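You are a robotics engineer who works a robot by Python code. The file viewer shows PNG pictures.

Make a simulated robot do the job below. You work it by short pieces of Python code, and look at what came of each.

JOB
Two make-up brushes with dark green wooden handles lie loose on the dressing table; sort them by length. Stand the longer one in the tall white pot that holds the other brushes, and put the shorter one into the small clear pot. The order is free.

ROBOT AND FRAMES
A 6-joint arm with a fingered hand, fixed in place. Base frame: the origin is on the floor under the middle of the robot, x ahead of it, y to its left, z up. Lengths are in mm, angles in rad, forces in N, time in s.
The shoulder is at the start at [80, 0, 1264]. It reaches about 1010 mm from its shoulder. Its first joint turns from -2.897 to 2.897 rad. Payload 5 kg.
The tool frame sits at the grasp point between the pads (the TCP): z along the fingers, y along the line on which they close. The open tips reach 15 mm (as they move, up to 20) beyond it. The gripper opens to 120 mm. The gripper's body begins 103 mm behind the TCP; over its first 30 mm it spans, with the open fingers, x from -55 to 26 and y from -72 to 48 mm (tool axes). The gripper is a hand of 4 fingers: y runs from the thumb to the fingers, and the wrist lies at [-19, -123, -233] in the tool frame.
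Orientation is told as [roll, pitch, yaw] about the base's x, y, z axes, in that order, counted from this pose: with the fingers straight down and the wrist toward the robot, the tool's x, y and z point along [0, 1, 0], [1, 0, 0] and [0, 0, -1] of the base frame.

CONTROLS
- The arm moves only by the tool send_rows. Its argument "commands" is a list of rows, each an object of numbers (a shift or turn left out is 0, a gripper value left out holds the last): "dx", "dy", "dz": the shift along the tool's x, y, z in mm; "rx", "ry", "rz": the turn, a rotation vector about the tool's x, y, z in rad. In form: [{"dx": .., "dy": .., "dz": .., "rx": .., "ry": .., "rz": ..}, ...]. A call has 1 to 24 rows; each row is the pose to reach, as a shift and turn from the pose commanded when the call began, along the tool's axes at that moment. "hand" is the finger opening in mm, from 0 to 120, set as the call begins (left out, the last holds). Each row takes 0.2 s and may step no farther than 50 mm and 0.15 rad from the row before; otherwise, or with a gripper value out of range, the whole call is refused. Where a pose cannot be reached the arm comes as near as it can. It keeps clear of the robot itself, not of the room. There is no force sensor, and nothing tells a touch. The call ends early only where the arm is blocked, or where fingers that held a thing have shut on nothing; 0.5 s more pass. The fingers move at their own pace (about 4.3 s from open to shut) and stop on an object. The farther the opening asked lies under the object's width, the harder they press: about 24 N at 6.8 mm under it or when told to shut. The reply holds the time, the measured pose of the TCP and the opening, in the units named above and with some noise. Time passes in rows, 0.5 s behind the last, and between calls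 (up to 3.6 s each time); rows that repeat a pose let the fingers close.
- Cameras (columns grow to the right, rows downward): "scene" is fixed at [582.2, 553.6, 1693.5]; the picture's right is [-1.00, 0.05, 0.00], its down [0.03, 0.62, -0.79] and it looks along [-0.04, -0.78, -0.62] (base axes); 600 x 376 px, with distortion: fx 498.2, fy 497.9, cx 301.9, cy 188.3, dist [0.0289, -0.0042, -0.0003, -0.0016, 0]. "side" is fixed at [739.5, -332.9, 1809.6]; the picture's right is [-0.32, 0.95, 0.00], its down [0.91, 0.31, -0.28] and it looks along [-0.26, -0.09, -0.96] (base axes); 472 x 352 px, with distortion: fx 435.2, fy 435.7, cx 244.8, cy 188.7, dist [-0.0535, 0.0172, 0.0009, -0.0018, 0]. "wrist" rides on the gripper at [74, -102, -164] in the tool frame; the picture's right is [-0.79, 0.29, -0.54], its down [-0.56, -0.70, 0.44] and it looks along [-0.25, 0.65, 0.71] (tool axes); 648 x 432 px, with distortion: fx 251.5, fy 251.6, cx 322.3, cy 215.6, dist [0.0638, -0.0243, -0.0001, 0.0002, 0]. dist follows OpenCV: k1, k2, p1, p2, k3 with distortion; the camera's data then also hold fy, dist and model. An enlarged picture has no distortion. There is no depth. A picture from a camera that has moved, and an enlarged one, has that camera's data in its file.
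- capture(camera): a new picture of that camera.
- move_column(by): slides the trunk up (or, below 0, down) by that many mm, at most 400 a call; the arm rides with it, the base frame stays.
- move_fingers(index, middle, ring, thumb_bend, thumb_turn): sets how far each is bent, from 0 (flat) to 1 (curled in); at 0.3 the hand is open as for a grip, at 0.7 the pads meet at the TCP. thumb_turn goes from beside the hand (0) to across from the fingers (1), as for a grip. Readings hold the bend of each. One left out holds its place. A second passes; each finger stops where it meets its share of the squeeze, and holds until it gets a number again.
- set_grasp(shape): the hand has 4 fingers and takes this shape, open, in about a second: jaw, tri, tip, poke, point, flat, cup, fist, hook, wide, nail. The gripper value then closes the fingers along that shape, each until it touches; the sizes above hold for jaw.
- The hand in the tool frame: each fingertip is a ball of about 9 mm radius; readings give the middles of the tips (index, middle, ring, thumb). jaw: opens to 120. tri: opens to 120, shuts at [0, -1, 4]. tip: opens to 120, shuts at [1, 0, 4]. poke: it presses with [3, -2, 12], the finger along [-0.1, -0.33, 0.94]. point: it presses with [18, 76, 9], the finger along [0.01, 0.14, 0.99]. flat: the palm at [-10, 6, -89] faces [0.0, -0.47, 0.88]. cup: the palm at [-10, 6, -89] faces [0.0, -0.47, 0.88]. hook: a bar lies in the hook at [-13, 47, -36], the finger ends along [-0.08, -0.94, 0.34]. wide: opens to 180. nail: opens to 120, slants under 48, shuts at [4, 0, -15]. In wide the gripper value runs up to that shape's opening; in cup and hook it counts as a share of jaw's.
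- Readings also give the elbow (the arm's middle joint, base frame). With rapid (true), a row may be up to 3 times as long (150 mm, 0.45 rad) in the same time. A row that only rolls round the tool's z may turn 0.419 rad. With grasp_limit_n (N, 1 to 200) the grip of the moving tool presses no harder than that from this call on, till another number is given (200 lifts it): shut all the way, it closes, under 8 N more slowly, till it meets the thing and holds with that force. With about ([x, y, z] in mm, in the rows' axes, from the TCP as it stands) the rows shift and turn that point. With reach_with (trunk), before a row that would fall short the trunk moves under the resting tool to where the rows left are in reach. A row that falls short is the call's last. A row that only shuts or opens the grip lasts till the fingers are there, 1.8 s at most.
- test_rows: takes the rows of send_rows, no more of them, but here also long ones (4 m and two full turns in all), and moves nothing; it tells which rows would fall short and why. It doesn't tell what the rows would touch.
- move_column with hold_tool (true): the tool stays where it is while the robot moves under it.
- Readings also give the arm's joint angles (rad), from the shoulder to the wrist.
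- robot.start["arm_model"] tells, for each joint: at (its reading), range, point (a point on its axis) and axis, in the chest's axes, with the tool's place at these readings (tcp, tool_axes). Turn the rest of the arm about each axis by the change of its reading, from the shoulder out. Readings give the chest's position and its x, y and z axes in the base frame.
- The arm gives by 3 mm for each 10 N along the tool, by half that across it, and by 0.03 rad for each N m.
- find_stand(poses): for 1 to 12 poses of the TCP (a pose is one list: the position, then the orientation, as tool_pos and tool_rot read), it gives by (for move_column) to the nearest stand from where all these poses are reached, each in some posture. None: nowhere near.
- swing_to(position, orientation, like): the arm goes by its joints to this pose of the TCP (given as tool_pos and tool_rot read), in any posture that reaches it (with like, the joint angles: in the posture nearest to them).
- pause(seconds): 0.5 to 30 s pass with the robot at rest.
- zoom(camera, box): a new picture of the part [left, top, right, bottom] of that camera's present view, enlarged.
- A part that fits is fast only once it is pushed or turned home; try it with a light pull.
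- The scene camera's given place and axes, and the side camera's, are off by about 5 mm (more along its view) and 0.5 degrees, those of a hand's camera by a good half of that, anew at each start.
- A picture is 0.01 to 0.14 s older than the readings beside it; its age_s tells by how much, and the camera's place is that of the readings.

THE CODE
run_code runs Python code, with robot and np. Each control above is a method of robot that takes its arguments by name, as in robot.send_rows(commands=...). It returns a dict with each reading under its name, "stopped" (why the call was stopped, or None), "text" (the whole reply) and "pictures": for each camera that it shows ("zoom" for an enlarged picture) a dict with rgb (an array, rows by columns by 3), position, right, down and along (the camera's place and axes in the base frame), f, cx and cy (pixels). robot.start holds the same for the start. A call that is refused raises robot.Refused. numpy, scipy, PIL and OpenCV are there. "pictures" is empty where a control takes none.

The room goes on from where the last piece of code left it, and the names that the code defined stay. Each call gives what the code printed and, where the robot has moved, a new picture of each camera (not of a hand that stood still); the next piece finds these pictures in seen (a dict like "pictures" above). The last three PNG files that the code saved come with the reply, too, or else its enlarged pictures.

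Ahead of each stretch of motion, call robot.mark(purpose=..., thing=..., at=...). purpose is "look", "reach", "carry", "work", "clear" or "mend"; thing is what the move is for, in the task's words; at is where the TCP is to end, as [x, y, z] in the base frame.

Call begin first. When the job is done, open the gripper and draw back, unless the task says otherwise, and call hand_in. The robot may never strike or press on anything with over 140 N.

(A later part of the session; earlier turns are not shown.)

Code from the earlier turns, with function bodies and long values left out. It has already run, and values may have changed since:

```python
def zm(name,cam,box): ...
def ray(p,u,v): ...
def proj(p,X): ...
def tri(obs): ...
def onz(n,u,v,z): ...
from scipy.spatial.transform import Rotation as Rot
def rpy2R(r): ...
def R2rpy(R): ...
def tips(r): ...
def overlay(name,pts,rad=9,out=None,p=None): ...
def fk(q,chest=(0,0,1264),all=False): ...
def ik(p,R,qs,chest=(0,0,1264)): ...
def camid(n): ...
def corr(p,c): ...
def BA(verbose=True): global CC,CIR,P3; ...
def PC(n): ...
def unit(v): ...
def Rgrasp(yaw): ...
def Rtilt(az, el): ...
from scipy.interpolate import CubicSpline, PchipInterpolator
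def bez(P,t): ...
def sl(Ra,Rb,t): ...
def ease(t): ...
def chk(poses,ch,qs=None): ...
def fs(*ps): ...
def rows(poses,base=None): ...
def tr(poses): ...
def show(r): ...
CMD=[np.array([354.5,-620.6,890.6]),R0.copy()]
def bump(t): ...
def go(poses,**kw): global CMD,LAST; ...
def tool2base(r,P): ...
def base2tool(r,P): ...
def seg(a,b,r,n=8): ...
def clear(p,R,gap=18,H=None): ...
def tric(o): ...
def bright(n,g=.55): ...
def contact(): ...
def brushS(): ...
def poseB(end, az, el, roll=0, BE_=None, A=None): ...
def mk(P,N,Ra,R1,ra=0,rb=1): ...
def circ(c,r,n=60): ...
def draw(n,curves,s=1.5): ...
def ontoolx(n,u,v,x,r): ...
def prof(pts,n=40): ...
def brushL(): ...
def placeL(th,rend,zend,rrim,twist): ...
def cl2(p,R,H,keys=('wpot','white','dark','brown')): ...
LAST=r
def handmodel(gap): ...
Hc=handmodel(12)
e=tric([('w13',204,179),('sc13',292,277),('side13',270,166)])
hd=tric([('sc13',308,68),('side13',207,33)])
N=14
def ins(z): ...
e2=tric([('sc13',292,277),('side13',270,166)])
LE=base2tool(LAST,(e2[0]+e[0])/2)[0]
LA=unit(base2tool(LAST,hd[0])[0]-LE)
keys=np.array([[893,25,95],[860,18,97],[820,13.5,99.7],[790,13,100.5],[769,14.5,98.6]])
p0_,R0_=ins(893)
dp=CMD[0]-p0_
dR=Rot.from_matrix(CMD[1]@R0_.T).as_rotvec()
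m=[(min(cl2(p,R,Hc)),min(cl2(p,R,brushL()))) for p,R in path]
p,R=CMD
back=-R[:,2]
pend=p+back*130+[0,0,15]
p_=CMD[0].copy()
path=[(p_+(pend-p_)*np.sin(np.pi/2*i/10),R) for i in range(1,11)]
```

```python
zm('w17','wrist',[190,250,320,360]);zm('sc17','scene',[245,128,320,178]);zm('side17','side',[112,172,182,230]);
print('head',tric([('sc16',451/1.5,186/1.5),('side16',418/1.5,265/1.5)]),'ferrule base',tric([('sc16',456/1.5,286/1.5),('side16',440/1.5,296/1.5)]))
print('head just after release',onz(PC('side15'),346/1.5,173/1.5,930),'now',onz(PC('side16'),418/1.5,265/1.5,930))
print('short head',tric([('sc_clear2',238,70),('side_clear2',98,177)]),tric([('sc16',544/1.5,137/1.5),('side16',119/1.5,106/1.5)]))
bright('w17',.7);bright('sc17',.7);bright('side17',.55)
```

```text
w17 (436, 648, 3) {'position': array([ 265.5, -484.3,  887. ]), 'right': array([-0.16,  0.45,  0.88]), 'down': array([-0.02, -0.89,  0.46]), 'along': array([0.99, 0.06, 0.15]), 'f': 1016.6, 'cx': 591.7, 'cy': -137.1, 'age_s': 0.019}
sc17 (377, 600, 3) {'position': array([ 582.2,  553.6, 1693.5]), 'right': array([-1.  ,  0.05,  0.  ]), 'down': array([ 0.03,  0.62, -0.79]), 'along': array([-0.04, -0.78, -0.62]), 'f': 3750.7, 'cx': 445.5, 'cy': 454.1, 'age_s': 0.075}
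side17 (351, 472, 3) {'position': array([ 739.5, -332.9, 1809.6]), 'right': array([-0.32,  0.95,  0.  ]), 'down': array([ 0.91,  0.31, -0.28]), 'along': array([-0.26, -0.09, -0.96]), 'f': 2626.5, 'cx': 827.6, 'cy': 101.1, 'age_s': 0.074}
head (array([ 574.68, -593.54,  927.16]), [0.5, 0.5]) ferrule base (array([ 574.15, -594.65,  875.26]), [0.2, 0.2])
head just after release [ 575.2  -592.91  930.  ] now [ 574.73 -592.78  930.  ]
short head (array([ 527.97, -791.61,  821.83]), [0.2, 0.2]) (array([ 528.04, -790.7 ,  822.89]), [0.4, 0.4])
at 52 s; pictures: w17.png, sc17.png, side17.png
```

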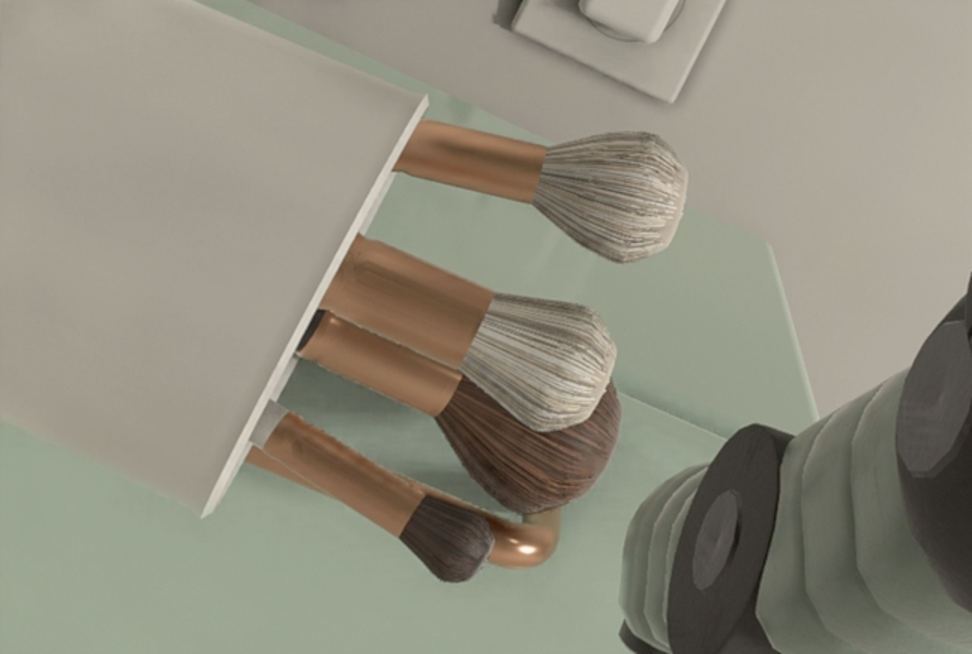

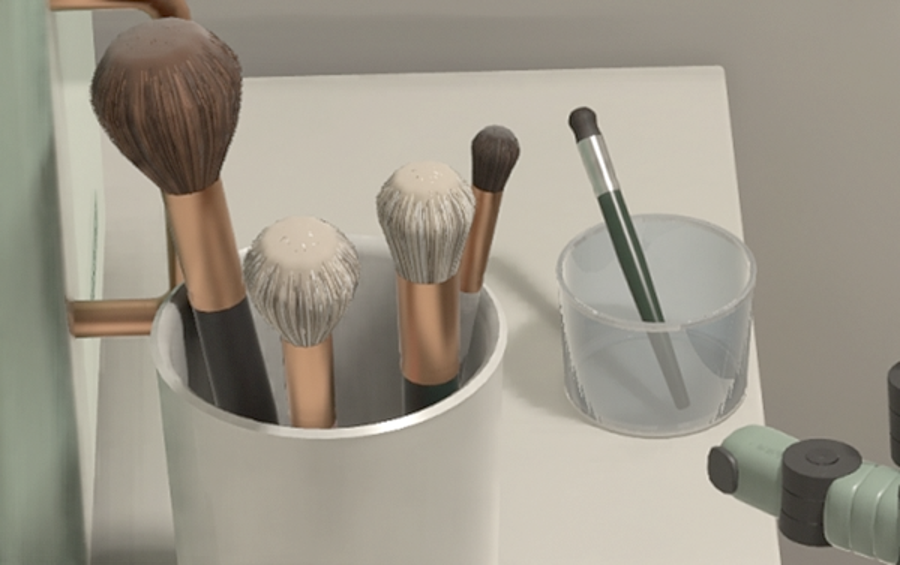

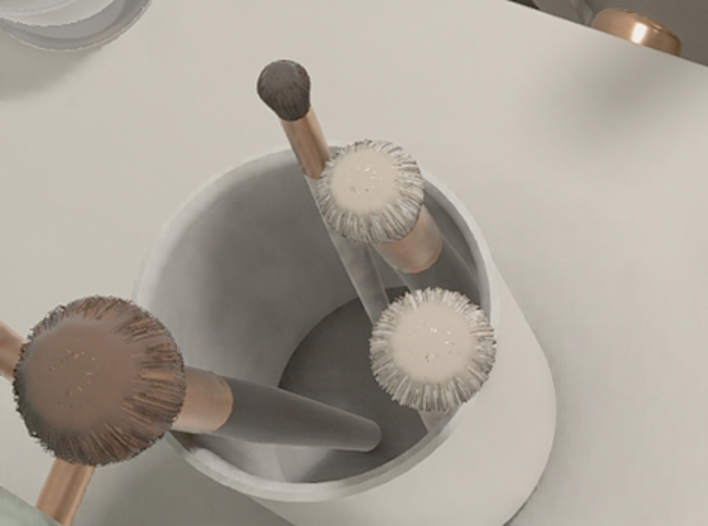

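Request:
hand_in()

```text
Handed in.
```

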